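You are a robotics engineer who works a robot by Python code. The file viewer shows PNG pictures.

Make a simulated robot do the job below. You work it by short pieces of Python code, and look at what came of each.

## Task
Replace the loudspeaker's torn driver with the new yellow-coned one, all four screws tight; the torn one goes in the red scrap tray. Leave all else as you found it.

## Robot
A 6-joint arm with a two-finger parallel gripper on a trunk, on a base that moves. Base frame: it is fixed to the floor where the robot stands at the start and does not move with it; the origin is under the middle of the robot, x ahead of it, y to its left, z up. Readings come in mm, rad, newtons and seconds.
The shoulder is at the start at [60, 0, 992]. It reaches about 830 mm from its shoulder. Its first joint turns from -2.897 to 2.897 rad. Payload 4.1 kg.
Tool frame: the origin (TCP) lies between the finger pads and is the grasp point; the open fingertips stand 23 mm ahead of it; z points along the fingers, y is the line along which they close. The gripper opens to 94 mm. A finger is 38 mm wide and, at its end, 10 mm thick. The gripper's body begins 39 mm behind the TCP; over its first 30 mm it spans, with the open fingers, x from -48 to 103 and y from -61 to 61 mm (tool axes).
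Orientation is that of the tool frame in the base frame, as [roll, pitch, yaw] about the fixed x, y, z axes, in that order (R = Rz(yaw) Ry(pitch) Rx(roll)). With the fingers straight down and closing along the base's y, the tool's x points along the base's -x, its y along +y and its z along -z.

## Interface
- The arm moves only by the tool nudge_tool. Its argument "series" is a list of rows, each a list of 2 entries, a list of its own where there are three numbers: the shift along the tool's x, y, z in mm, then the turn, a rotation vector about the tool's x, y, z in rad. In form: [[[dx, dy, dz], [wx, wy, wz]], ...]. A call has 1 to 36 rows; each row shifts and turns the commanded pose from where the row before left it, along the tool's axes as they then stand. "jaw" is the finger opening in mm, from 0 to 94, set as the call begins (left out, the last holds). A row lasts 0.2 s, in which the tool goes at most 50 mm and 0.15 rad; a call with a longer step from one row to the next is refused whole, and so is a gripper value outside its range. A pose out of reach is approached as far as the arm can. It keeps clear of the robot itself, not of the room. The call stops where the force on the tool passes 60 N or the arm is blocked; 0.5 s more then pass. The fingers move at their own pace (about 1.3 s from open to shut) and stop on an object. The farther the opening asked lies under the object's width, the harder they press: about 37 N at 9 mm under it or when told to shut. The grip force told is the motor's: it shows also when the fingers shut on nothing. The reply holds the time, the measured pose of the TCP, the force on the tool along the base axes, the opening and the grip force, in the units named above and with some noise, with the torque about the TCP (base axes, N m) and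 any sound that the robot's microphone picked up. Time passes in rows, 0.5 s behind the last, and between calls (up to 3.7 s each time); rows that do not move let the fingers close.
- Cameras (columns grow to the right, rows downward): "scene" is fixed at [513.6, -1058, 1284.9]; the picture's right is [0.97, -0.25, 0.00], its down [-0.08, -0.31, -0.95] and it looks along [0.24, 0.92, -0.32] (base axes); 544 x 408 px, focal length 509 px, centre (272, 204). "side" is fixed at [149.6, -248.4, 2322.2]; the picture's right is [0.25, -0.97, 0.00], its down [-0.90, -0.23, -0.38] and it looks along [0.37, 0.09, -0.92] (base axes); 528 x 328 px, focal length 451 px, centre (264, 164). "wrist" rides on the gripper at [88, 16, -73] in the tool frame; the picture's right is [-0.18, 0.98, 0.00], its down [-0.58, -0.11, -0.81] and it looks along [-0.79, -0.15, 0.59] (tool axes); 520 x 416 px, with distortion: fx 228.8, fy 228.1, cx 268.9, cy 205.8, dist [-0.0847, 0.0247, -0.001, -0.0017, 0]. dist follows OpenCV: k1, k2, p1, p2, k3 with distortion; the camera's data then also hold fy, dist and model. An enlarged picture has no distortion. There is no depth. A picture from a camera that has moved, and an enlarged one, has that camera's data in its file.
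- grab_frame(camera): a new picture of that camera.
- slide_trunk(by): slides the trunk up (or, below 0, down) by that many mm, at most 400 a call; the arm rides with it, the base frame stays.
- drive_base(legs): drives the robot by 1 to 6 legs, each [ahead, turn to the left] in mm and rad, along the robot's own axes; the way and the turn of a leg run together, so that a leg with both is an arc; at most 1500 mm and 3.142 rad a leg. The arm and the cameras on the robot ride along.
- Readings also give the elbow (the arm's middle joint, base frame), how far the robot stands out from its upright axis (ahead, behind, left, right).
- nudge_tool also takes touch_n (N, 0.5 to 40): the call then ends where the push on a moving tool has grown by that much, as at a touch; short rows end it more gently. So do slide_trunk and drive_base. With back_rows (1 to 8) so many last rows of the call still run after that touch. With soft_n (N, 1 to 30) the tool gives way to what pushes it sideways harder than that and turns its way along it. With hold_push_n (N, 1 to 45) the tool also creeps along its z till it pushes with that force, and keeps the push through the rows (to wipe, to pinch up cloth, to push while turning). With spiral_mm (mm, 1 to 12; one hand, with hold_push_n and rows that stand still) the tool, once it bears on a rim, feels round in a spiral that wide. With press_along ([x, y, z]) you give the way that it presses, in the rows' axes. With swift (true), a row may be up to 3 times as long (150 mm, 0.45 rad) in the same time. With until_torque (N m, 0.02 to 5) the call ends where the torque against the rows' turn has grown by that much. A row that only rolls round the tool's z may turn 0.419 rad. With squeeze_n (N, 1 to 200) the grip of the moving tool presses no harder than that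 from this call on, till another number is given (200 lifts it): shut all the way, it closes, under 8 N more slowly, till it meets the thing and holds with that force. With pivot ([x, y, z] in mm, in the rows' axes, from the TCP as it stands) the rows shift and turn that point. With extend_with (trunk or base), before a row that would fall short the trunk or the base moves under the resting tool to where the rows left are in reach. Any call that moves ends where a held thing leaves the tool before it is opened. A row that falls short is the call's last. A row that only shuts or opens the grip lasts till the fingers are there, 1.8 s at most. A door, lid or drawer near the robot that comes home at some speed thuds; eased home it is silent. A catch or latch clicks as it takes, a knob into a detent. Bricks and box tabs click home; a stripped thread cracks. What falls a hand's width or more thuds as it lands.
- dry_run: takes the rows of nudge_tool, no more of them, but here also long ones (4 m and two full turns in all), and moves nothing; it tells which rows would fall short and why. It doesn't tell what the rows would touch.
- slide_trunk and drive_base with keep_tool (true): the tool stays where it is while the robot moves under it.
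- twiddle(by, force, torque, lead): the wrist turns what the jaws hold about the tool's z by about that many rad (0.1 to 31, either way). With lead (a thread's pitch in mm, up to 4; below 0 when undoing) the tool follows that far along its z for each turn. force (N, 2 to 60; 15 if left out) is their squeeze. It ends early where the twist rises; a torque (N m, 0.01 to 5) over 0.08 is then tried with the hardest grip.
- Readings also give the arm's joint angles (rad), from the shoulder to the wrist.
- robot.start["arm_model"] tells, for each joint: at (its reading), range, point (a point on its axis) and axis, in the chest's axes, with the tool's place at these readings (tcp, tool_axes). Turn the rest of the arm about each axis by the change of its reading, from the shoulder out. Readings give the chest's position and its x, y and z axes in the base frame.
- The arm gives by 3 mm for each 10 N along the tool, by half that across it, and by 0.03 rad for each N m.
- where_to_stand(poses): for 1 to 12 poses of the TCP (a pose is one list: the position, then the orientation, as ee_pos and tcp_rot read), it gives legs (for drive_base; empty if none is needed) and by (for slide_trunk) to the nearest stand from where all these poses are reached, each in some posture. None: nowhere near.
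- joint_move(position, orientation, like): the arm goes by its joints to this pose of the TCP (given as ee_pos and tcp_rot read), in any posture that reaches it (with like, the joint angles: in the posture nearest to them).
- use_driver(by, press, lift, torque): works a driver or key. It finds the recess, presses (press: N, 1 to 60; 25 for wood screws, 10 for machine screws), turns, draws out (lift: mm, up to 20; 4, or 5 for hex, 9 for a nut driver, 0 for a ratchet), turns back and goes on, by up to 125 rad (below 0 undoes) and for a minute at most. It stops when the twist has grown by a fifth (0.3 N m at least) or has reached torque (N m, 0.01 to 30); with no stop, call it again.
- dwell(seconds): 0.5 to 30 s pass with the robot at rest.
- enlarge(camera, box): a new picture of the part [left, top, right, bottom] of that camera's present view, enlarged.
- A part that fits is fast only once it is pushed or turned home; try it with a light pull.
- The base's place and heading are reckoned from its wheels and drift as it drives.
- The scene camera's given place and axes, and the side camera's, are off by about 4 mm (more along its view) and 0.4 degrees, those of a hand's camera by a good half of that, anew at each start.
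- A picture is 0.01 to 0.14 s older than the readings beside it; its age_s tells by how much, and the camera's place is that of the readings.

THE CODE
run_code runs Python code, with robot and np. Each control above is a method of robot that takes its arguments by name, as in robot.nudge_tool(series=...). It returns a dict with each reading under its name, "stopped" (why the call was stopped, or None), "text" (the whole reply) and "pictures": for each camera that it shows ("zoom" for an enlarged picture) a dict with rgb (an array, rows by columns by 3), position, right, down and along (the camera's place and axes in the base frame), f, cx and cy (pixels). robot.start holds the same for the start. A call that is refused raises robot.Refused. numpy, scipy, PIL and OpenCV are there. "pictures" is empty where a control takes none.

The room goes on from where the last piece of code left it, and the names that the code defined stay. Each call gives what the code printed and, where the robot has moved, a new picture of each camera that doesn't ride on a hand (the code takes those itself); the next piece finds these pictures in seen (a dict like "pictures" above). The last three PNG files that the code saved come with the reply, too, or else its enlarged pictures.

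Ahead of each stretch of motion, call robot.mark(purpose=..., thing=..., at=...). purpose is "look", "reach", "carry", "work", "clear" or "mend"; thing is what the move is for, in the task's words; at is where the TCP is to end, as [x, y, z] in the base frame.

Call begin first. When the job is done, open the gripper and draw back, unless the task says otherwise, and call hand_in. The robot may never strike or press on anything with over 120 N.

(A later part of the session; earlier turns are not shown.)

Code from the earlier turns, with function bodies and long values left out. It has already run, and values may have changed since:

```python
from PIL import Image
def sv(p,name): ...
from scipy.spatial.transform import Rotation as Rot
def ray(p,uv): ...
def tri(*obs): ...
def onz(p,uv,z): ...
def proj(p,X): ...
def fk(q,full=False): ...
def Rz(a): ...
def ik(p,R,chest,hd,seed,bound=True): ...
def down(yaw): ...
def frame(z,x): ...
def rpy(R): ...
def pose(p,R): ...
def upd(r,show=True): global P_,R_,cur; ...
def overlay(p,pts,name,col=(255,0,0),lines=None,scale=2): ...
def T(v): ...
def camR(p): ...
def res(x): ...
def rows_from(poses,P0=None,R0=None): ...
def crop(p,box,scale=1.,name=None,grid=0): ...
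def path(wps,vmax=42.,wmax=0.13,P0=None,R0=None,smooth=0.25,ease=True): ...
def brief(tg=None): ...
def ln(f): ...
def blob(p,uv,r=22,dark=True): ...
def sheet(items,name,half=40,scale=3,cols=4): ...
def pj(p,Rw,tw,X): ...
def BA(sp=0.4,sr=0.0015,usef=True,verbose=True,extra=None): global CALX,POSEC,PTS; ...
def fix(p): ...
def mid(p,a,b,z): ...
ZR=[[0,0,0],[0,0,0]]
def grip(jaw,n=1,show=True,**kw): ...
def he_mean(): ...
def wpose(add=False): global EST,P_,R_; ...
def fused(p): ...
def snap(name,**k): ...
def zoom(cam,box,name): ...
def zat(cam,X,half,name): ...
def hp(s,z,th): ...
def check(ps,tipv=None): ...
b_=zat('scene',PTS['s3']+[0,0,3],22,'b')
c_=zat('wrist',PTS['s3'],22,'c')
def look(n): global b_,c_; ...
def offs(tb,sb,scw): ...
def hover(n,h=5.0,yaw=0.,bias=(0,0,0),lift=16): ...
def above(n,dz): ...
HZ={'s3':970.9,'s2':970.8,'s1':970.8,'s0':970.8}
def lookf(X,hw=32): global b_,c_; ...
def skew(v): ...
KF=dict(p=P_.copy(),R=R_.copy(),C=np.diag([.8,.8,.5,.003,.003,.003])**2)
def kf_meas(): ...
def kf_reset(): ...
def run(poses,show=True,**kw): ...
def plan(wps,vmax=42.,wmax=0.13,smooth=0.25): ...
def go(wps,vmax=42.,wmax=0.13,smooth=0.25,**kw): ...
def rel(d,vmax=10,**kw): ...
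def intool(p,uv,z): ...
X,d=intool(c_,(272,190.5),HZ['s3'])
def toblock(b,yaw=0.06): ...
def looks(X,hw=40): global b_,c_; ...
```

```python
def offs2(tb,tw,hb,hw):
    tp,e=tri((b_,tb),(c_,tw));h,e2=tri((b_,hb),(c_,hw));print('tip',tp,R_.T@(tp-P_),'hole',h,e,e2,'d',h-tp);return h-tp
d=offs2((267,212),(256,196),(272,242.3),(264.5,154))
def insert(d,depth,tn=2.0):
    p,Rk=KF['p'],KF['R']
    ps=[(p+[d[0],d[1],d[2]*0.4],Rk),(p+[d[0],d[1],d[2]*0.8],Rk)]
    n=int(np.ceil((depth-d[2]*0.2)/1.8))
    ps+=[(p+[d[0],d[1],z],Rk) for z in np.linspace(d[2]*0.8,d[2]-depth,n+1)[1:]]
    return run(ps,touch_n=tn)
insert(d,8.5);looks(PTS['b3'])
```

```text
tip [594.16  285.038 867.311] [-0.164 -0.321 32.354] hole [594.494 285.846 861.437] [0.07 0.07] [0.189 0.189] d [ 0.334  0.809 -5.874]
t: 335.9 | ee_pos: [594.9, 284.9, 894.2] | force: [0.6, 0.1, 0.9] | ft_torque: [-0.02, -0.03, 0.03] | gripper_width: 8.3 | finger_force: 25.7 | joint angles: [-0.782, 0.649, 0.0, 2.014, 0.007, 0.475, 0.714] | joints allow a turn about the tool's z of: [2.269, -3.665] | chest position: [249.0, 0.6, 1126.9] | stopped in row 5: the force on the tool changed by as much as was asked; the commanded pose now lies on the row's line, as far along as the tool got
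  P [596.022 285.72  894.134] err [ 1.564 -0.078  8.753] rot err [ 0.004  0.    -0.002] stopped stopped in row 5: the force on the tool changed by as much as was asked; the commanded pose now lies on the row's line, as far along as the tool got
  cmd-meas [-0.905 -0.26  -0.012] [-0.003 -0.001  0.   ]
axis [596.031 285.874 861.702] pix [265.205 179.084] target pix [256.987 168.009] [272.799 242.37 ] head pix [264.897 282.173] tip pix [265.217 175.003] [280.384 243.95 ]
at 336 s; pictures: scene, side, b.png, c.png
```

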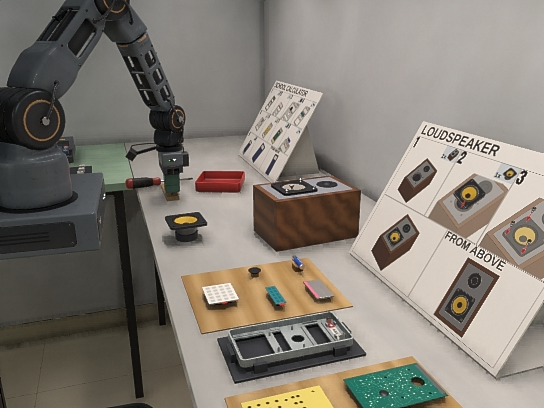

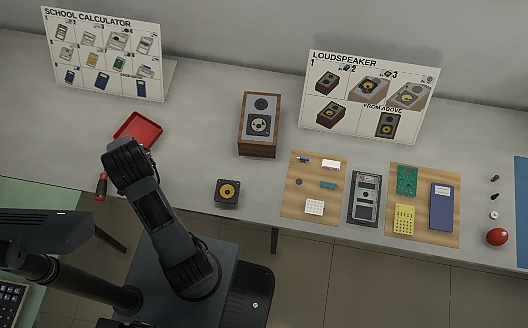

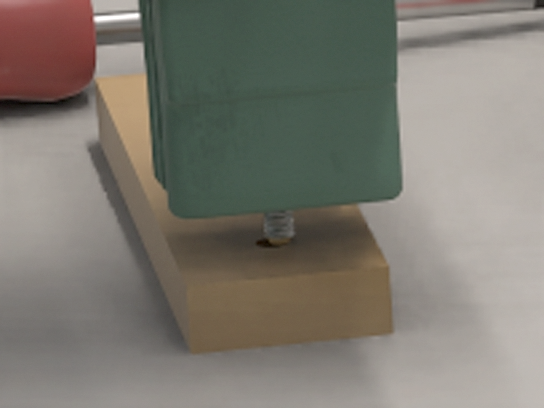

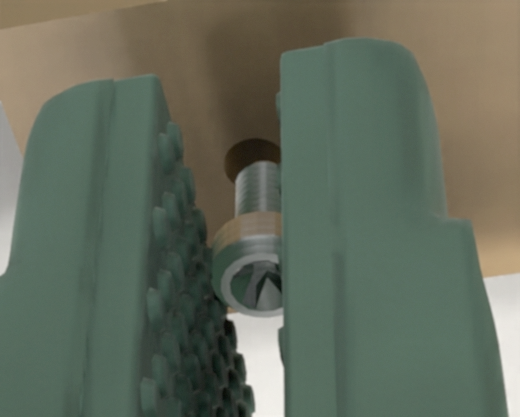

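```python
p,Rk=KF['p'],KF['R'];d=np.array([-1.2,-0.5,0])
ps=[(p+d*0.5+[0,0,0.1],Rk),(p+d+[0,0,0.1],Rk),(p+d+[0,0,-0.2],Rk)]+[(p+d+[0,0,-z],Rk) for z in (1,2.5,4,6,8.3)]
run(ps,touch_n=3);looks(PTS['b3'])
```

```text
t: 337.9 | ee_pos: [594.4, 284.7, 884.6] | force: [0.3, -0.7, -0.7] | ft_torque: [-0.02, 0.02, 0.03] | gripper_width: 8.3 | finger_force: 26.1 | joint angles: [-0.782, 0.67, 0.0, 2.018, 0.007, 0.452, 0.714] | joints allow a turn about the tool's z of: [2.269, -3.665] | chest position: [249.1, 0.7, 1126.9]
  P [594.512 284.955 885.046] err [ 0.594 -0.005 -0.775] rot err [ 0.002  0.001 -0.   ] stopped None
  cmd-meas [-0.354 -0.032  0.368] [-0.002 -0.001 -0.   ]
axis [594.503 285.05  861.702] pix [258.801 208.642] target pix [262.081 210.545] [272.799 242.37 ] head pix [258.696 243.511] tip pix [259.018 136.04 ] [275.088 296.66 ]
at 338 s; pictures: scene, side, b.png, c.png
```

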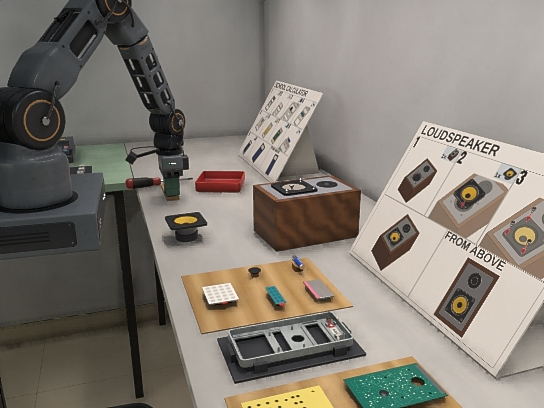

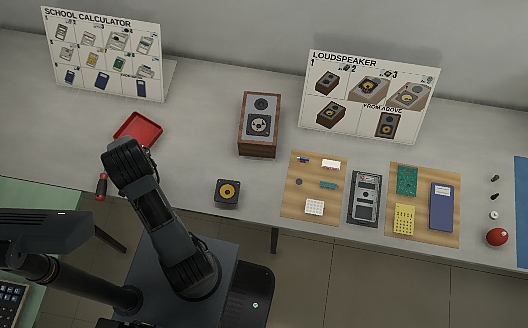

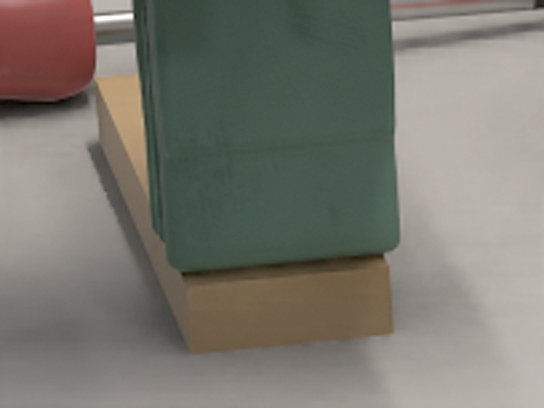

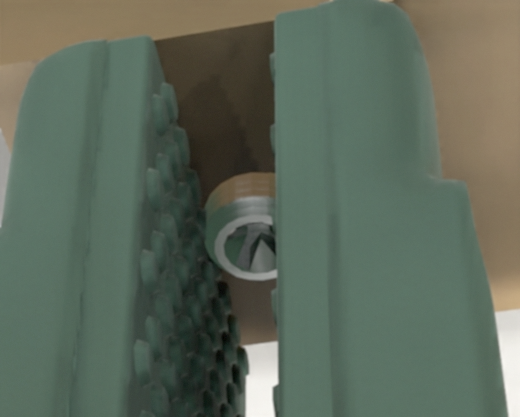

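```python
def grip(jaw,n=1,show=True,**kw):
    r=robot.nudge_tool(series=[ZR]*n,jaw=jaw,**kw);upd(r,False);wpose();kf_meas()
    if show: brief();print('  P',P_)
    return r
PUT={}
def toscrew(n,yaw=-1.2):
    X=np.r_[PTS[n][:2]+[0.3,0.3],HZ[n]];tg=X+[0,0,23+6];R=down(yaw)
    robot.mark(purpose='reach',thing='screw',at=list(X+[0,0,19]))
    p,Rk=KF['p'],KF['R'];Rm=lambda u:Rk@Rot.from_rotvec(u*Rot.from_matrix(Rk.T@R).as_rotvec()).as_matrix()
    ps=plan([(p+[0,0,45],Rk),(np.r_[(p[:2]*0.4+tg[:2]*0.6),1025],Rm(0.6)),(np.r_[tg[:2],1035],R),(tg+[0,0,4],R)],32,0.145,0.4)+[(tg,R)]
    run(ps);lookf(X,45)
PUT['b3']=(P_.copy(),KF['p'].copy())
robot.mark(purpose='clear',thing='screw',at=list(P_+[0,0,45]))
grip(20,show=False)
toscrew('s2');zat('scene',PTS['b2'],22,'a');
```

```text
t: 343.0 | ee_pos: [807.0, -93.9, 999.9] | force: [-0.1, 0.0, 0.1] | ft_torque: [0.04, 0.03, 0.04] | gripper_width: 20.0 | finger_force: 0.1 | joint angles: [0.185, 0.651, 0.0, 1.573, -0.003, 0.916, 1.019] | joints allow a turn about the tool's z of: [1.92, -4.014] | chest position: [248.9, 0.6, 1126.9]
  P [ 807.588  -93.654 1000.343] err [-0.169  1.31   0.543] rot err [-0.003 -0.001 -0.003] stopped None
  cmd-meas [ 0.195 -0.951 -0.104] [0.002 0.    0.004]
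axis [807.603 -93.74  970.8  ] pix [258.726 184.668] target pix [258.013 194.557] [270.143 243.898]
at 343 s; pictures: scene, side, c.png, b.png, a.png
```

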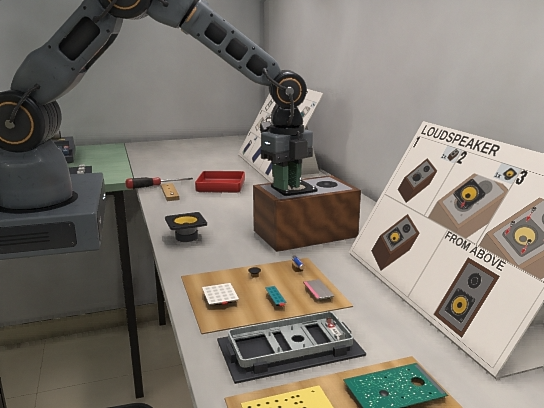

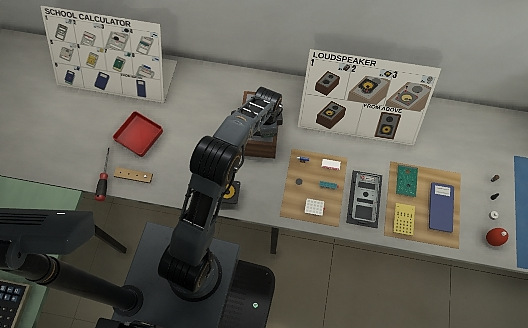

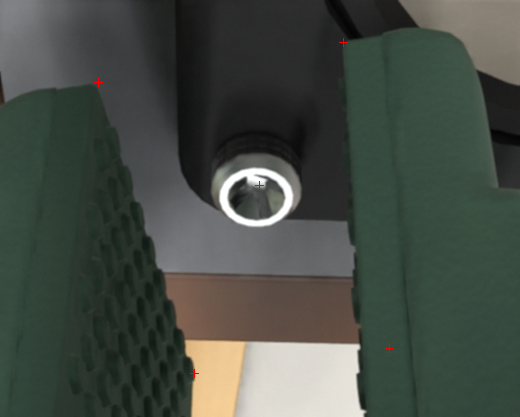

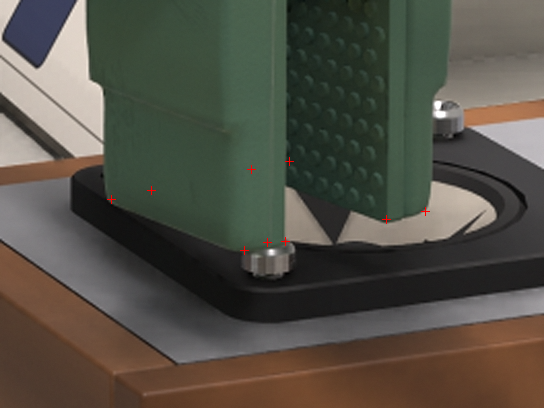

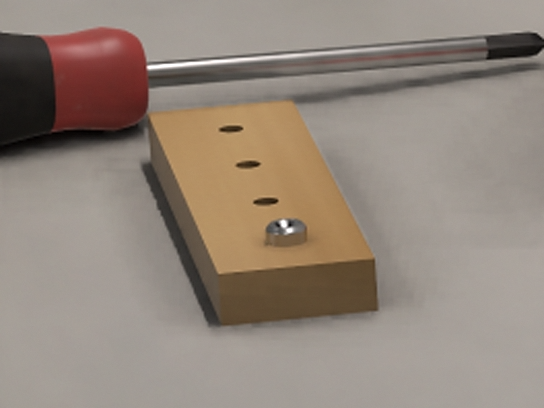

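```python
X,d=intool(c_,(256.5,197),HZ['s2'])
def spinout(n,X):
    go([(np.r_[X[:2],HZ[n]-4.0+23],KF['R'])],vmax=4,touch_n=3)
    lookf(X,45);Image.open('c.png').save('a.png')
    assert not cur['stopped'] and np.linalg.norm((P_-X)[:2])<1.6
    robot.mark(purpose='work',thing='screw',at=list(P_+[0,0,4]))
    upd(robot.twiddle(by=-31,force=15,lead=-0.8),False);wpose();kf_reset();brief();print(P_,cur['stopped'])
    lookf(T([0,0,19]),45)
spinout('s2',X)
```

```text
seen [807.663 -95.294 970.8  ] off axis (base) [ 0.06  -1.554] tool [-1.471 -0.502 29.547]
t: 344.1 | ee_pos: [806.4, -95.8, 990.6] | force: [-0.2, 0.6, -0.2] | ft_torque: [-0.02, 0.03, 0.01] | gripper_width: 20.0 | finger_force: 0.0 | joint angles: [0.187, 0.67, 0.0, 1.576, -0.003, 0.894, 1.018] | joints allow a turn about the tool's z of: [1.92, -4.014] | chest position: [249.1, 0.5, 1126.9]
  P [807.465 -95.306 989.977] err [-0.198 -0.012  0.177] rot err [-0.002  0.001 -0.005] stopped None
  cmd-meas [ 0.109  0.01  -0.087] [ 0.002 -0.001  0.004]
axis [807.454 -95.36  970.8  ] pix [258.512 227.177] target pix [260.825 226.956] [270.17  244.498]
t: 370.1 | ee_pos: [807.3, -94.3, 995.9] | force: [0.2, 0.7, -0.2] | ft_torque: [0.04, 0.02, 0.01] | gripper_width: 7.8 | finger_force: 26.3 | joint angles: [0.187, 0.66, 0.0, 1.573, 0.0, 0.915, -2.662] | chest position: [249.1, 0.5, 1126.9] | fingers rolled: -13.09 | strokes: 5 | stopped: it has come off its thread and is still held
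[806.984 -94.195 995.861] it has come off its thread and is still held
axis [806.875 -94.191 976.862] pix [258.508 228.468] target pix [258.508 228.466] [276.481 245.603]
at 370 s; pictures: scene, side, a.png, c.png, b.png
```

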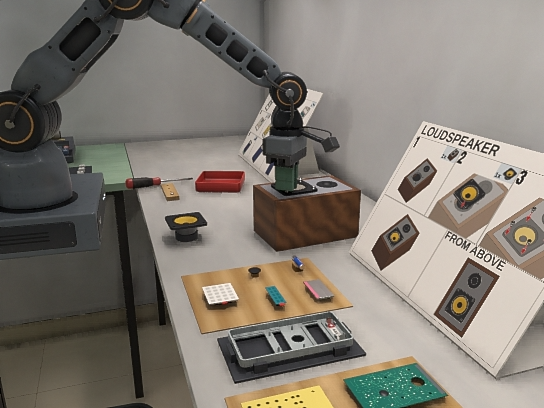

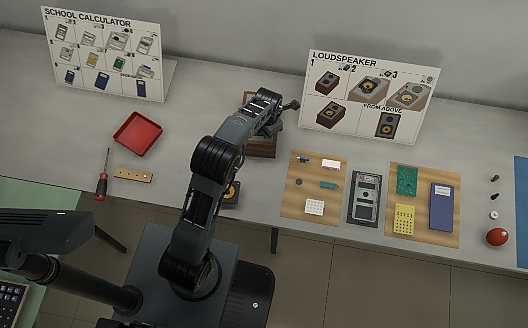

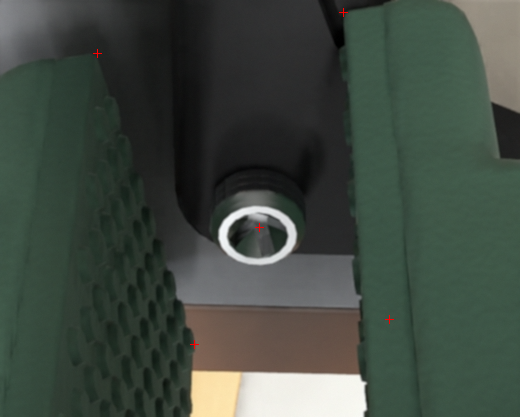

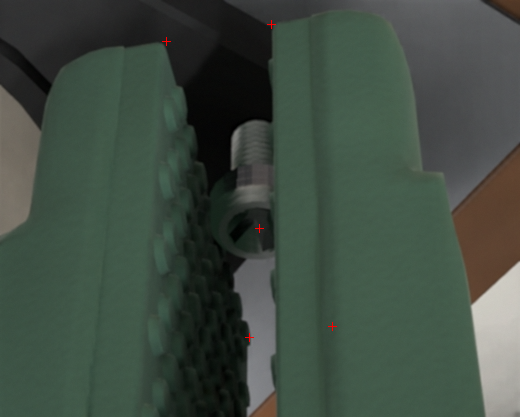

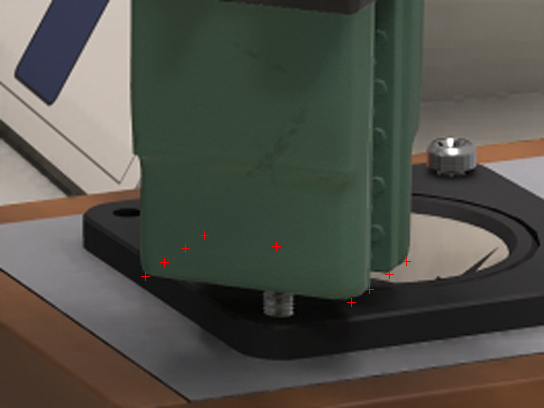

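```python
def toblock(b,yaw=0.06):
    tg=PTS[b]+[-0.6,-0.1,35];R=down(yaw)
    robot.mark(purpose='carry',thing='screw',at=list(PTS[b]+[0,0,24]))
    p,Rk=KF['p'],KF['R'];Rm=lambda u:Rk@Rot.from_rotvec(u*Rot.from_matrix(Rk.T@R).as_rotvec()).as_matrix()
    a=np.r_[p[:2],1030];ps=path([(p+[0,0,8],Rk)],5,0.1,p,Rk,ease=False)
    ps+=path([(a,Rk),(np.r_[(a[:2]*0.6+tg[:2]*0.4),1025],Rm(0.4)),(tg+[0,0,38],R),(tg+[0,0,6],R)],30,0.145,ps[-1][0],Rk,smooth=0.4)+[(tg+[0,0,2],R),(tg,R)]
    run(ps)
toblock('b2');looks(PTS['b2'])
```

```text
t: 375.3 | ee_pos: [592.4, 313.7, 897.6] | force: [-0.1, 0.0, 0.4] | ft_torque: [0.02, 0.02, -0.04] | gripper_width: 7.8 | finger_force: 25.8 | joint angles: [-0.836, 0.675, 0.0, 1.944, 0.009, 0.52, 0.768] | joints allow a turn about the tool's z of: [2.094, -3.665] | chest position: [249.0, 0.6, 1126.9]
  P [592.092 314.208 897.237] err [-0.271 -0.926  0.502] rot err [ 0.003  0.001 -0.001] stopped None
  cmd-meas [-0.034  0.29  -0.012] [-0.002 -0.001  0.002]
axis [592.039 314.322 861.735] pix [252.27  163.951] target pix [263.488 171.233] [280.896 240.667] head pix [251.897 288.693] tip pix [252.217 181.671] [274.978 228.847]
at 375 s; pictures: scene, side, b.png, c.png
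```

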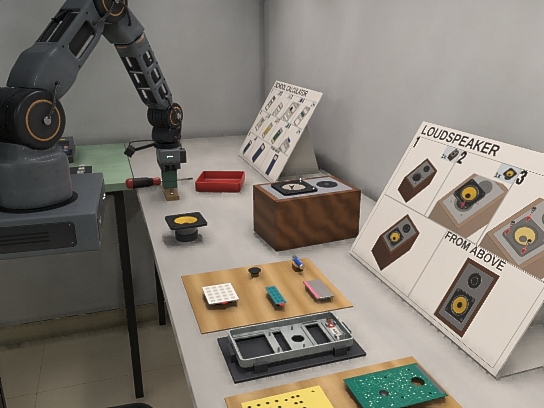

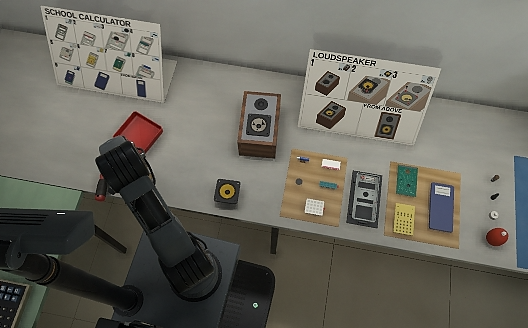

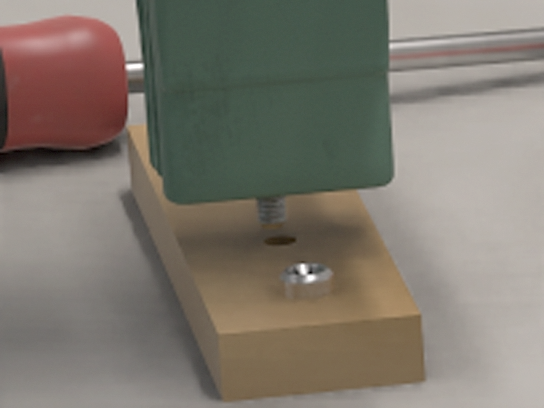

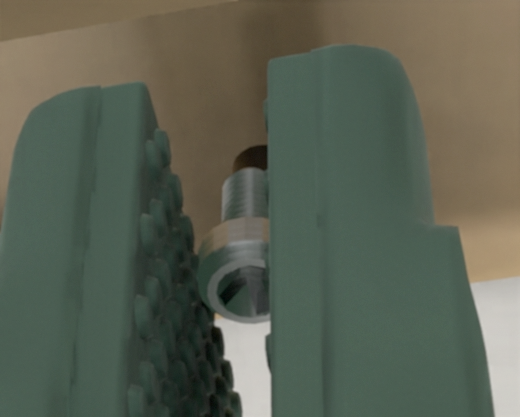

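```python
d=offs2((272,223),(249,188),(280,240.5),(261,169))
rel([0.7,0.6,d[2]+1.2],vmax=1.5);looks(PTS['b2'])
```

```text
tip [591.648 314.057 865.46 ] [ 0.411 -0.229 31.776] hole [592.744 315.05  861.786] [0.073 0.073] [0.075 0.075] d [ 1.096  0.993 -3.674]
t: 376.2 | ee_pos: [592.0, 315.0, 894.9] | force: [-0.3, -0.6, 0.4] | ft_torque: [0.0, 0.01, 0.0] | gripper_width: 7.8 | finger_force: 25.6 | joint angles: [-0.834, 0.682, 0.0, 1.943, 0.009, 0.517, 0.766] | joints allow a turn about the tool's z of: [2.094, -3.665] | chest position: [249.0, 0.7, 1126.9]
  P [592.191 314.792 894.768] err [-0.567 -0.306  0.018] rot err [ 0.002  0.003 -0.001] stopped None
  cmd-meas [0.38  0.075 0.026] [-0.002 -0.002  0.001]
axis [592.088 314.893 861.735] pix [258.718 168.56 ] target pix [263.697 176.083] [280.896 240.667] head pix [258.397 275.973] tip pix [258.717 168.803] [275.926 241.437]
at 376 s; pictures: scene, side, b.png, c.png
```

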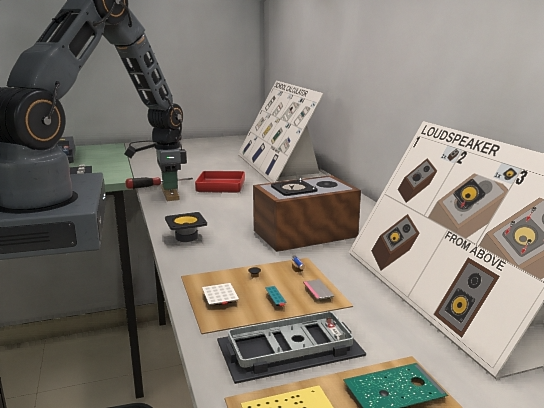

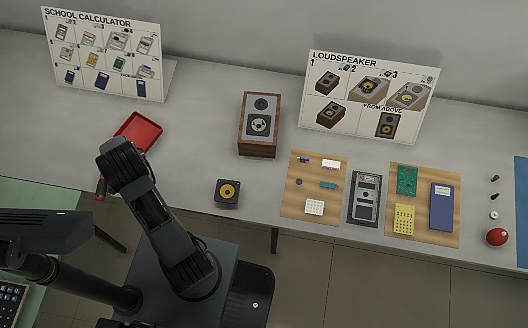

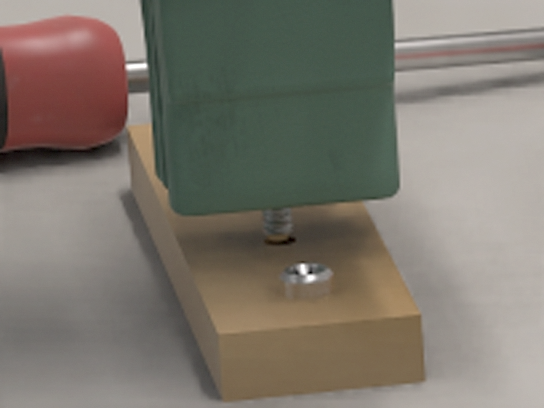

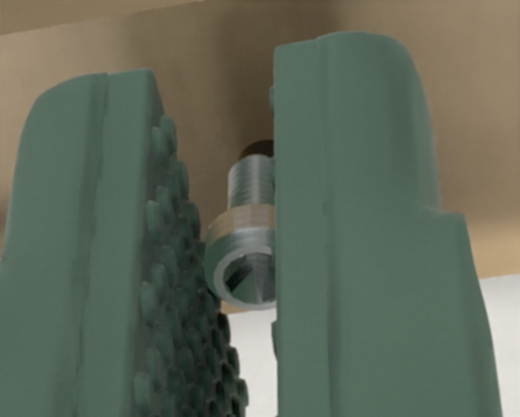

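```python
d=offs2((277,236),(255.5,175),(280,240.5),(267,164))
def insert(d,depth=8.3,tn=2.5):
    p,Rk=KF['p'],KF['R'];dl=np.array([d[0],d[1],0]);g=-d[2]
    ps=[(p+dl+[0,0,-g*0.3],Rk),(p+dl+[0,0,-g*0.7],Rk)]+[(p+dl+[0,0,-g-z],Rk) for z in (0.3,1.3,2.8,4.5,6.5,depth) if z<=depth]
    return run(ps,touch_n=tn)
insert([0.3,0.85,-1.0],8.0);looks(PTS['b2'])
```

```text
tip [592.193 314.629 862.714] [-0.087 -0.267 32.054] hole [592.504 315.692 861.366] [0.163 0.163] [0.426 0.426] d [ 0.31   1.063 -1.348]
t: 378.1 | ee_pos: [593.8, 315.7, 886.3] | force: [-0.8, 0.8, -0.2] | ft_torque: [-0.01, -0.01, -0.01] | gripper_width: 7.8 | finger_force: 25.9 | joint angles: [-0.834, 0.707, 0.0, 1.932, 0.009, 0.501, 0.766] | joints allow a turn about the tool's z of: [2.094, -3.665] | chest position: [249.1, 0.8, 1126.9]
  P [594.109 315.88  886.   ] err [1.239 0.163 0.206] rot err [ 0.003  0.001 -0.001] stopped None
  cmd-meas [-0.767 -0.168 -0.109] [-0.003 -0.001  0.001]
axis [594.054 315.988 861.735] pix [265.022 207.631] target pix [254.642 198.555] [280.896 240.667] head pix [264.896 249.711] tip pix [265.218 142.24 ] [290.071 286.702]
at 378 s; pictures: scene, side, b.png, c.png
```

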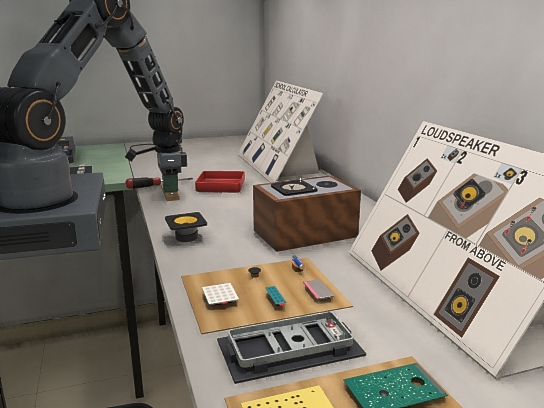

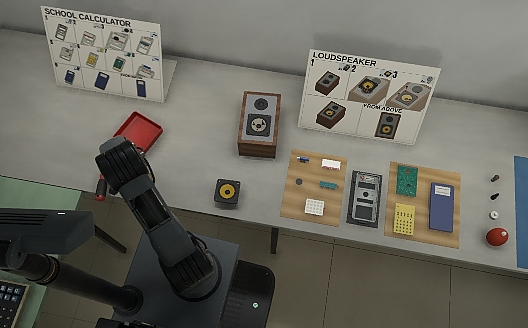

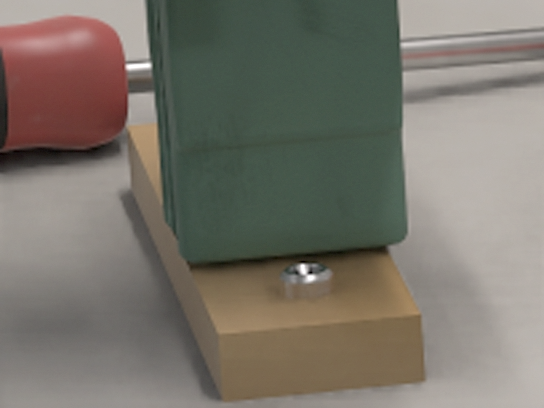

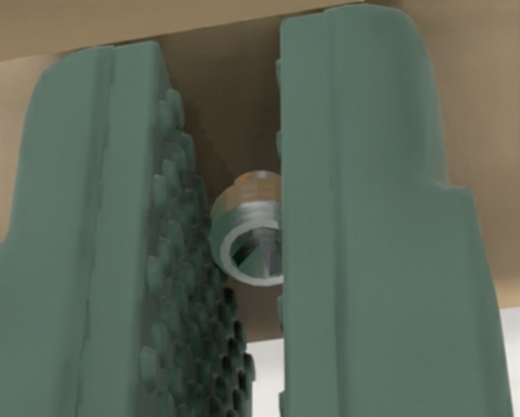

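```python
PUT['b2']=(P_.copy(),KF['p'].copy())
robot.mark(purpose='clear',thing='screw',at=list(P_+[0,0,45]))
grip(20,show=False)
toscrew('s1',yaw=0);zat('scene',PTS['b2'],22,'a');
```

```text
t: 383.4 | ee_pos: [870.1, -86.3, 999.9] | force: [-0.4, -0.6, 0.3] | ft_torque: [0.01, -0.04, -0.02] | gripper_width: 19.9 | finger_force: 0.2 | joint angles: [0.154, 0.84, 0.0, 1.237, 0.003, 1.066, -0.161] | joints allow a turn about the tool's z of: [3.142, -2.793] | chest position: [249.1, 0.5, 1126.9]
  P [870.604 -86.252 999.877] err [-0.156 -0.593  0.077] rot err [0.003 0.001 0.005] stopped None
  cmd-meas [ 0.102  0.344 -0.111] [-0.003 -0.001 -0.005]
axis [870.582 -86.168 970.8  ] pix [259.017 193.339] target pix [264.407 194.01 ] [272.135 249.51 ]
at 383 s; pictures: scene, side, c.png, b.png, a.png
```

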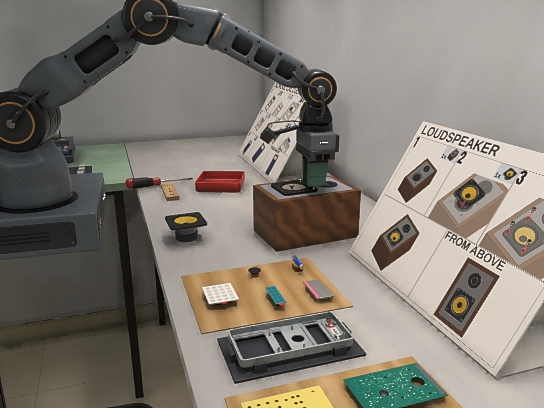

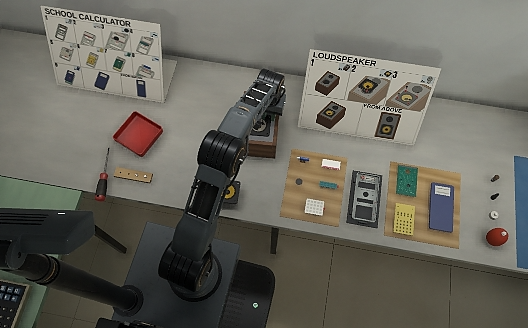

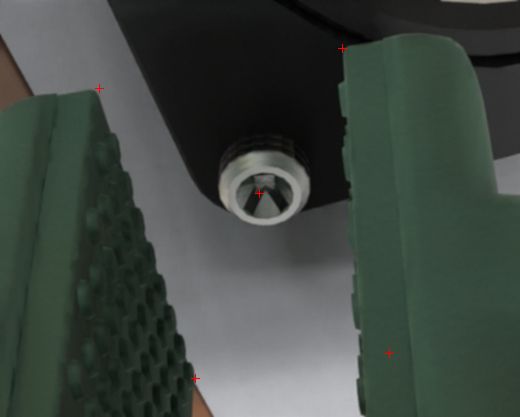

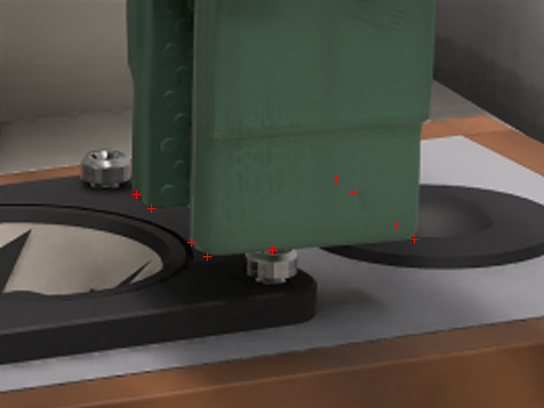

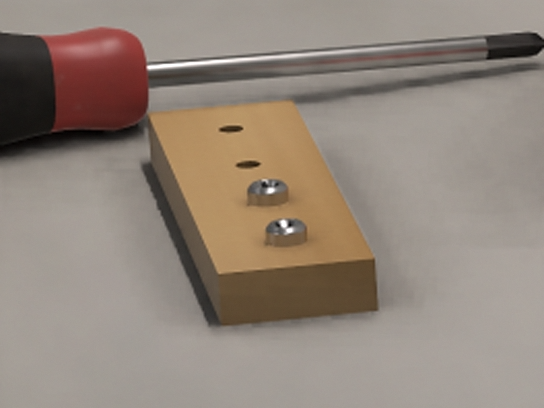

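```python
X,d=intool(c_,(265,195.5),HZ['s1'])
spinout('s1',X)
assert 'come off' in (cur['stopped'] or '') and 6.5<cur['gripper_width']<9.5
def toblock(b,yaw=0.06,bias=(0,0.7)):
    tg=PTS[b]+[bias[0],bias[1],34.2];R=down(yaw)
    robot.mark(purpose='carry',thing='screw',at=list(PTS[b]+[0,0,24]))
    p,Rk=KF['p'],KF['R'];Rm=lambda u:Rk@Rot.from_rotvec(u*Rot.from_matrix(Rk.T@R).as_rotvec()).as_matrix()
    a=np.r_[p[:2],1030];ps=path([(p+[0,0,8],Rk)],5,0.1,p,Rk,ease=False)
    ps+=path([(a,Rk),(np.r_[(a[:2]*0.6+tg[:2]*0.4),1025],Rm(0.4)),(tg+[0,0,38],R),(tg+[0,0,6],R)],30,0.145,ps[-1][0],Rk,smooth=0.4)+[(tg+[0,0,2.5],R),(tg+[0,0,0.8],R)]
    run(ps)
toblock('b1');looks(PTS['b1'])
```

```text
seen [870.951 -85.633 970.8  ] off axis (base) [0.369 0.535] tool [-0.372  0.533 29.078]
t: 384.6 | ee_pos: [869.8, -85.4, 988.9] | force: [-0.7, 0.9, -0.6] | ft_torque: [0.0, 0.0, 0.03] | gripper_width: 19.9 | finger_force: 0.2 | joint angles: [0.152, 0.855, 0.0, 1.244, 0.003, 1.045, -0.159] | joints allow a turn about the tool's z of: [3.142, -2.793] | chest position: [249.1, 0.5, 1126.9]
  P [870.679 -84.991 989.229] err [-0.272  0.643 -0.571] rot err [0.003 0.001 0.004] stopped None
  cmd-meas [ 0.267 -0.529  0.328] [-0.003 -0.    -0.004]
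axis [870.672 -84.93  970.8  ] pix [264.395 226.774] target pix [257.569 230.01 ] [273.139 249.385]
t: 418.2 | ee_pos: [870.8, -85.0, 994.6] | force: [0.4, 0.3, 0.4] | ft_torque: [0.03, 0.0, -0.02] | gripper_width: 7.8 | finger_force: 26.4 | joint angles: [0.152, 0.85, 0.0, 1.236, 0.003, 1.061, -2.615] | chest position: [249.0, 0.5, 1126.9] | fingers rolled: -15.01 | strokes: 6 | stopped: it has come off its thread and is still held
[871.079 -85.456 994.359] it has come off its thread and is still held
axis [871.005 -85.404 975.359] pix [258.508 228.467] target pix [258.508 228.466] [273.653 248.266]
t: 423.5 | ee_pos: [589.3, 344.9, 899.4] | force: [-0.1, -0.1, 0.3] | ft_torque: [0.0, 0.03, 0.02] | gripper_width: 7.8 | finger_force: 26.8 | joint angles: [-0.888, 0.714, 0.0, 1.85, -0.003, 0.578, 0.829] | joints allow a turn about the tool's z of: [2.094, -3.84] | chest position: [249.1, 0.7, 1126.9]
  P [590.41  345.624 899.901] err [-0.762 -0.235  3.148] rot err [-0.002 -0.002 -0.   ] stopped None
  cmd-meas [-0.464  0.811 -0.424] [0.005 0.004 0.001]
axis [590.47  345.567 861.753] pix [259.125 152.542] target pix [255.685 159.325] [273.844 240.912] head pix [258.697 295.593] tip pix [259.017 188.571] [267.666 212.745]
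at 423 s; pictures: scene, side, a.png, b.png, c.png
```

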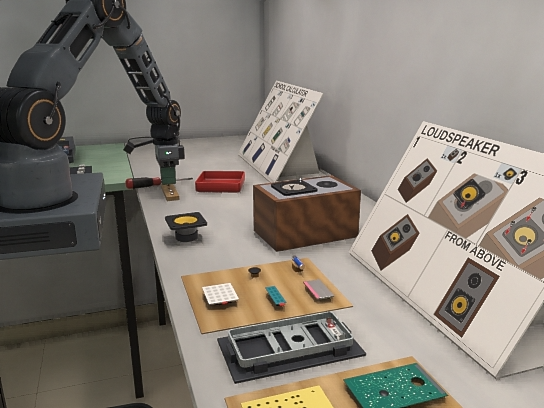

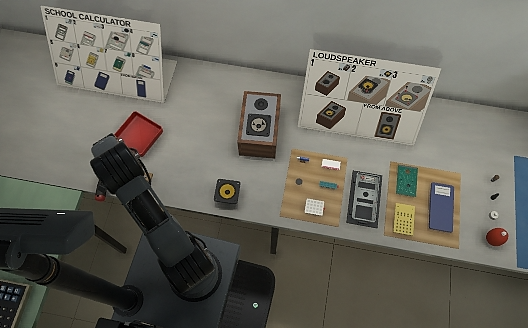

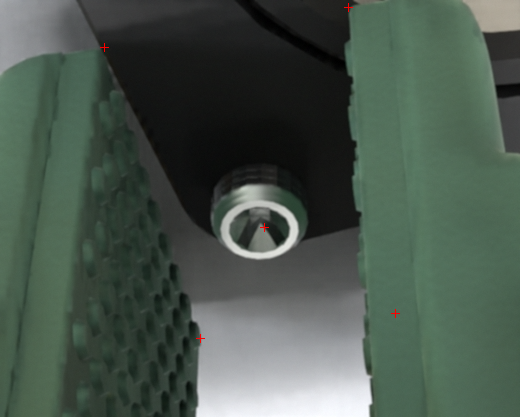

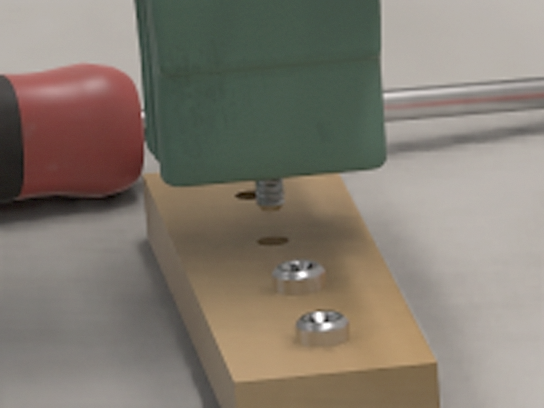

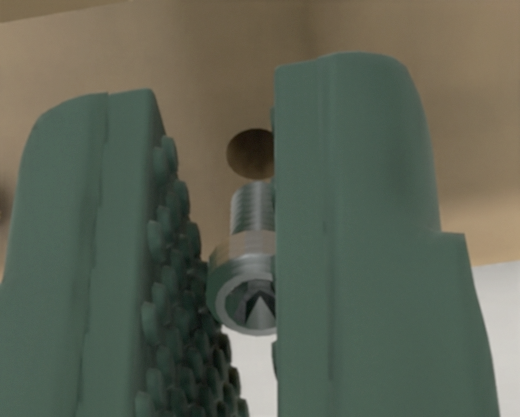

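```python
d=offs2((270,205),(257,201),(273.3,241),(255,153.5))
insert(d*[0.5,1,1],8.0);looks(PTS['b1'])
```

```text
tip [590.86  345.375 868.276] [-0.387 -0.226 31.626] hole [590.906 345.179 861.604] [0.116 0.116] [0.216 0.216] d [ 0.046 -0.196 -6.672]
t: 424.9 | ee_pos: [591.0, 345.6, 893.0] | force: [-0.5, 0.0, -0.5] | ft_torque: [-0.02, 0.0, -0.01] | gripper_width: 7.8 | finger_force: 27.0 | joint angles: [-0.887, 0.731, 0.0, 1.845, -0.003, 0.565, 0.827] | joints allow a turn about the tool's z of: [2.094, -3.84] | chest position: [249.0, 0.7, 1126.9] | stopped in row 5: the force on the tool changed by as much as was asked; the commanded pose now lies on the row's line, as far along as the tool got
  P [591.255 346.435 892.928] err [1.285 0.195 8.123] rot err [-0.005 -0.004  0.   ] stopped stopped in row 5: the force on the tool changed by as much as was asked; the commanded pose now lies on the row's line, as far along as the tool got
  cmd-meas [-0.837  0.208 -0.003] [ 0.005  0.003 -0.001]
axis [591.306 346.392 861.753] pix [265.178 181.652] target pix [251.19  181.799] [273.844 240.912] head pix [264.896 275.753] tip pix [265.218 168.436] [274.805 248.741]
at 425 s; pictures: scene, side, b.png, c.png
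```

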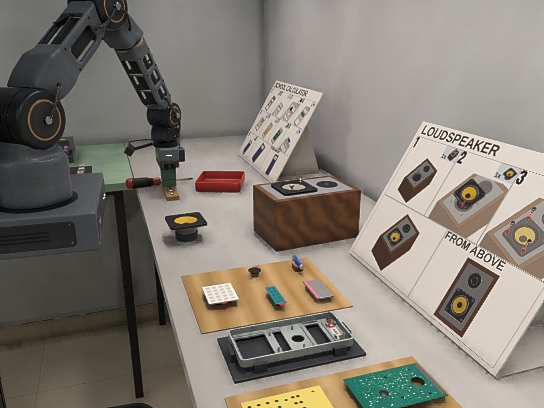

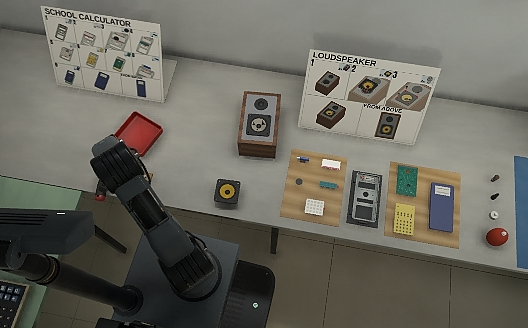

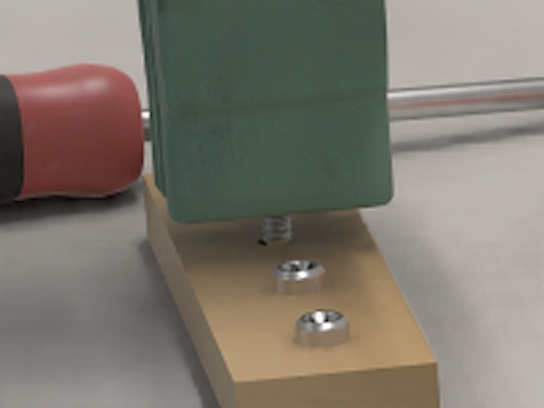

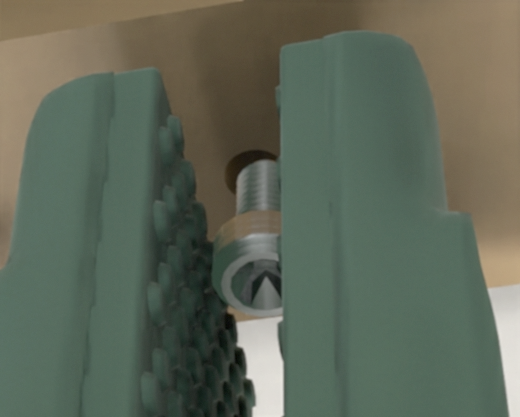

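```python
d=offs2((277,241),(263,180),(273.3,241),(253.5,174))
def slidein(d,depth=8.0,tn=3):
    p,Rk=KF['p'],KF['R'];d=np.array([d[0],d[1],0])
    ps=[(p+d*0.5+[0,0,0.1],Rk),(p+d+[0,0,0.1],Rk),(p+d+[0,0,-0.2],Rk)]+[(p+d+[0,0,-z],Rk) for z in (1,2.5,4,6,depth) if z<=depth]
    return run(ps,touch_n=tn)
slidein(d);looks(PTS['b1'])
```

```text
tip [591.658 346.186 861.29 ] [-0.338 -0.226 31.639] hole [590.89  345.462 861.487] [0.149 0.149] [0.26 0.26] d [-0.768 -0.724  0.197]
t: 426.9 | ee_pos: [589.0, 344.3, 884.3] | force: [-0.6, 1.0, 0.0] | ft_torque: [0.01, 0.04, 0.03] | gripper_width: 7.8 | finger_force: 27.6 | joint angles: [-0.887, 0.749, 0.0, 1.848, -0.002, 0.546, 0.827] | joints allow a turn about the tool's z of: [2.094, -3.84] | chest position: [248.9, 0.7, 1126.9]
  P [589.627 344.845 884.532] err [-0.022 -1.074 -0.393] rot err [-0.005 -0.002  0.   ] stopped None
  cmd-meas [-0.083  0.865  0.185] [ 0.005  0.002 -0.   ]
axis [589.634 344.796 861.753] pix [258.787 206.537] target pix [265.209 219.923] [273.844 240.912] head pix [258.696 236.991] tip pix [259.018 129.372] [269.059 297.26 ]
at 427 s; pictures: scene, side, b.png, c.png
```

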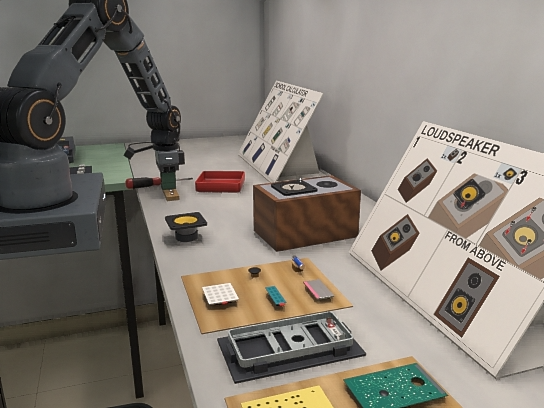

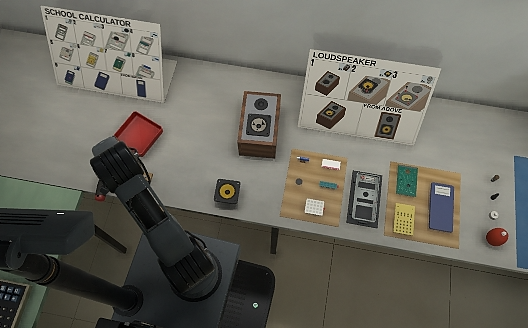

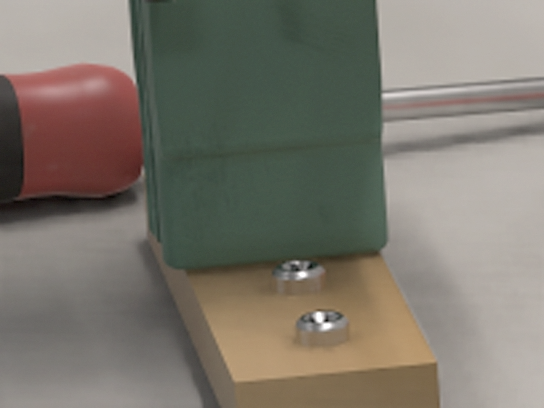

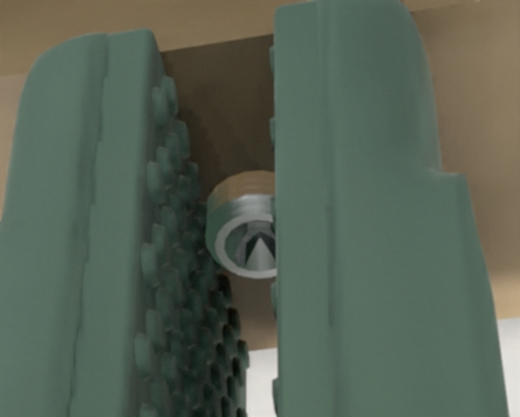

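```python
PUT['b1']=(P_.copy(),KF['p'].copy())
robot.mark(purpose='clear',thing='screw',at=list(P_+[0,0,45]))
grip(20,show=False)
toscrew('s0',yaw=0);zat('scene',PTS['b2'],22,'a');
```

```text
t: 432.0 | ee_pos: [862.0, -22.1, 1003.1] | force: [0.0, 0.5, 0.6] | ft_torque: [0.01, 0.0, -0.06] | gripper_width: 19.9 | finger_force: 0.0 | joint angles: [0.04, 0.784, 0.0, 1.332, -0.003, 1.023, -0.044] | joints allow a turn about the tool's z of: [2.967, -2.967] | chest position: [249.1, 0.5, 1126.9]
  P [ 861.631  -22.064 1002.883] err [0.241 0.241 3.083] rot err [-0.003 -0.003  0.003] stopped None
  cmd-meas [-0.049 -0.175 -1.193] [ 0.001  0.001 -0.003]
axis [861.728 -22.151 970.8  ] pix [258.775 185.404] target pix [256.653 182.935] [267.011 242.736]
at 432 s; pictures: scene, side, c.png, b.png, a.png
```

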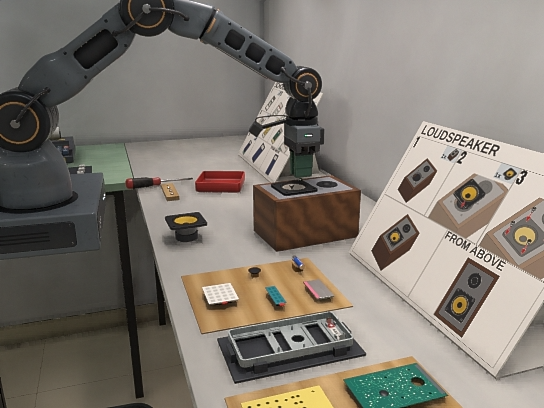

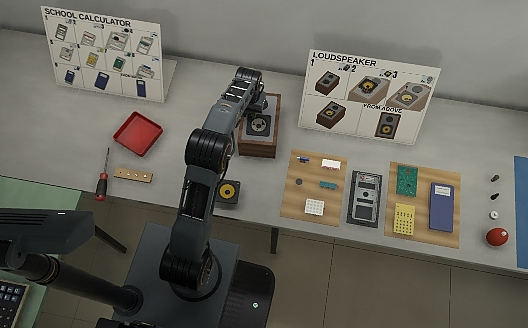

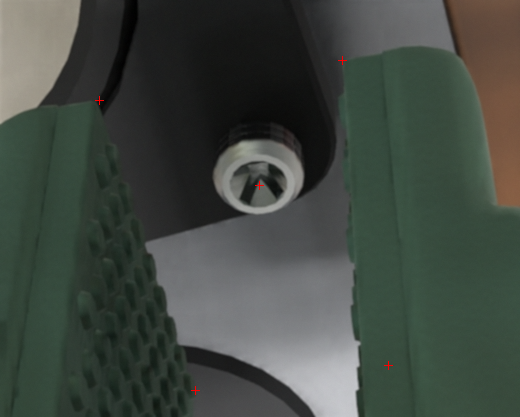

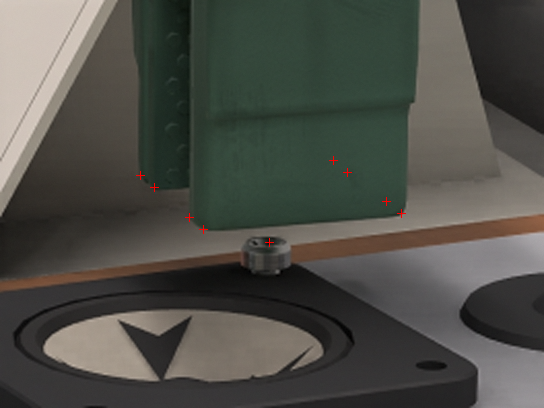

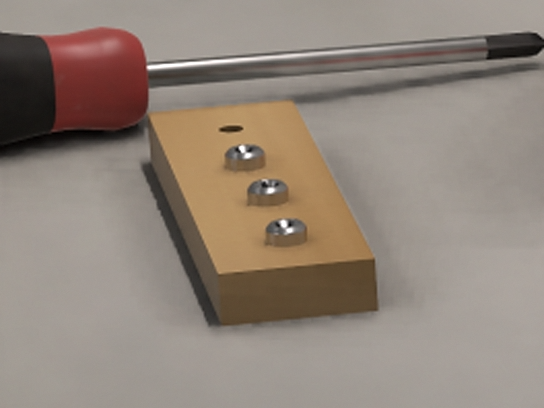

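```python
def kf_reset(): 
    KF.update(p=P_.copy(),R=R_.copy(),C=np.diag([9,9,9,.05,.05,.05])**2);kf_meas()
def kf_after_skill():
    zold=KF['R'][:,2].copy();kf_reset();z=R_[:,2]*0.3+zold*0.7;KF['R']=frame(z,R_[:,0])
    KF['C']=np.diag([.9,.9,2.0,.0015,.0015,.004])**2
KF['p']=P_.copy();KF['R']=Rot.from_matrix([KF['R'],R_]).mean().as_matrix();KF['C']=np.diag([.7,.7,.45,.002,.002,.003])**2
X,d=intool(c_,(259,184),HZ['s0'])
def spinout(n,X):
    go([(np.r_[X[:2],HZ[n]-4.0+23],down(0))],vmax=4,touch_n=3)
    lookf(X,45);Image.open('c.png').save('a.png')
    assert not cur['stopped'] and np.linalg.norm((P_-X)[:2])<1.6
    robot.mark(purpose='work',thing='screw',at=list(P_+[0,0,4]))
    upd(robot.twiddle(by=-31,force=15,lead=-0.8),False);wpose();kf_after_skill();brief();print(P_,cur['stopped'])
spinout('s0',X)
assert 'come off' in (cur['stopped'] or '') and 6.5<cur['gripper_width']<9.5
def toblock(b,yaw=0.06,bias=(-0.5,-0.2)):
    tg=PTS[b]+[bias[0],bias[1],36];R=down(yaw)
    robot.mark(purpose='carry',thing='screw',at=list(PTS[b]+[0,0,24]))
    p,Rk=KF['p'],KF['R'];Rm=lambda u:Rk@Rot.from_rotvec(u*Rot.from_matrix(Rk.T@R).as_rotvec()).as_matrix()
    a=np.r_[p[:2],1030];ps=path([(p+[0,0,8],Rk)],5,0.1,p,Rk,ease=False)
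    ps+=path([(a,Rk),(np.r_[(a[:2]*0.6+tg[:2]*0.4),1025],Rm(0.4)),(tg+[0,0,38],R),(tg+[0,0,8],R)],30,0.145,ps[-1][0],Rk,smooth=0.4)+[(tg+[0,0,3],R),(tg,R)]
    run(ps)
toblock('b0');looks(PTS['b0'])
```

```text
seen [861.561 -22.098 970.8  ] off axis (base) [-0.166  0.054] tool [ 0.166  0.054 32.083]
t: 433.5 | ee_pos: [861.0, -23.0, 990.0] | force: [-0.6, 0.1, -0.1] | ft_torque: [0.01, -0.03, -0.01] | gripper_width: 19.9 | finger_force: 0.1 | joint angles: [0.04, 0.803, 0.0, 1.337, -0.002, 1.002, -0.038] | joints allow a turn about the tool's z of: [2.967, -2.967] | chest position: [248.9, 0.5, 1126.9]
  P [861.361 -22.542 990.229] err [-0.201 -0.444  0.429] rot err [-0.002  0.    -0.003] stopped None
  cmd-meas [ 0.106  0.332 -0.203] [ 0.002 -0.     0.002]
axis [861.356 -22.585 970.8  ] pix [258.517 225.343] target pix [264.004 226.248] [267.556 242.365]
t: 467.7 | ee_pos: [860.9, -21.5, 995.4] | force: [-0.8, 0.3, -0.3] | ft_torque: [-0.04, 0.02, -0.02] | gripper_width: 7.8 | finger_force: 24.5 | joint angles: [0.037, 0.803, 0.0, 1.318, -0.007, 1.035, -2.665] | chest position: [249.1, 0.6, 1126.9] | fingers rolled: -15.184 | strokes: 6 | stopped: it has come off its thread and is still held
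[861.518 -21.754 995.587] it has come off its thread and is still held
t: 473.0 | ee_pos: [588.5, 374.0, 900.3] | force: [0.8, -0.8, 0.3] | ft_torque: [0.01, 0.05, 0.0] | gripper_width: 7.8 | finger_force: 23.8 | joint angles: [-0.929, 0.761, 0.0, 1.751, 0.005, 0.642, 0.862] | joints allow a turn about the tool's z of: [2.094, -3.84] | chest position: [249.0, 0.6, 1126.9]
  P [588.524 374.684 900.492] err [-0.406 -0.213  2.668] rot err [-0.009  0.01   0.001] stopped None
  cmd-meas [ 1.089  0.959 -0.143] [ 0.007 -0.008 -0.002]
axis [588.135 374.345 861.827] pix [252.336 148.989] target pix [262.126 159.922] [267.891 242.594] head pix [251.897 295.593] tip pix [252.217 188.571] [259.064 214.023]
at 473 s; pictures: scene, side, a.png, b.png, c.png
```

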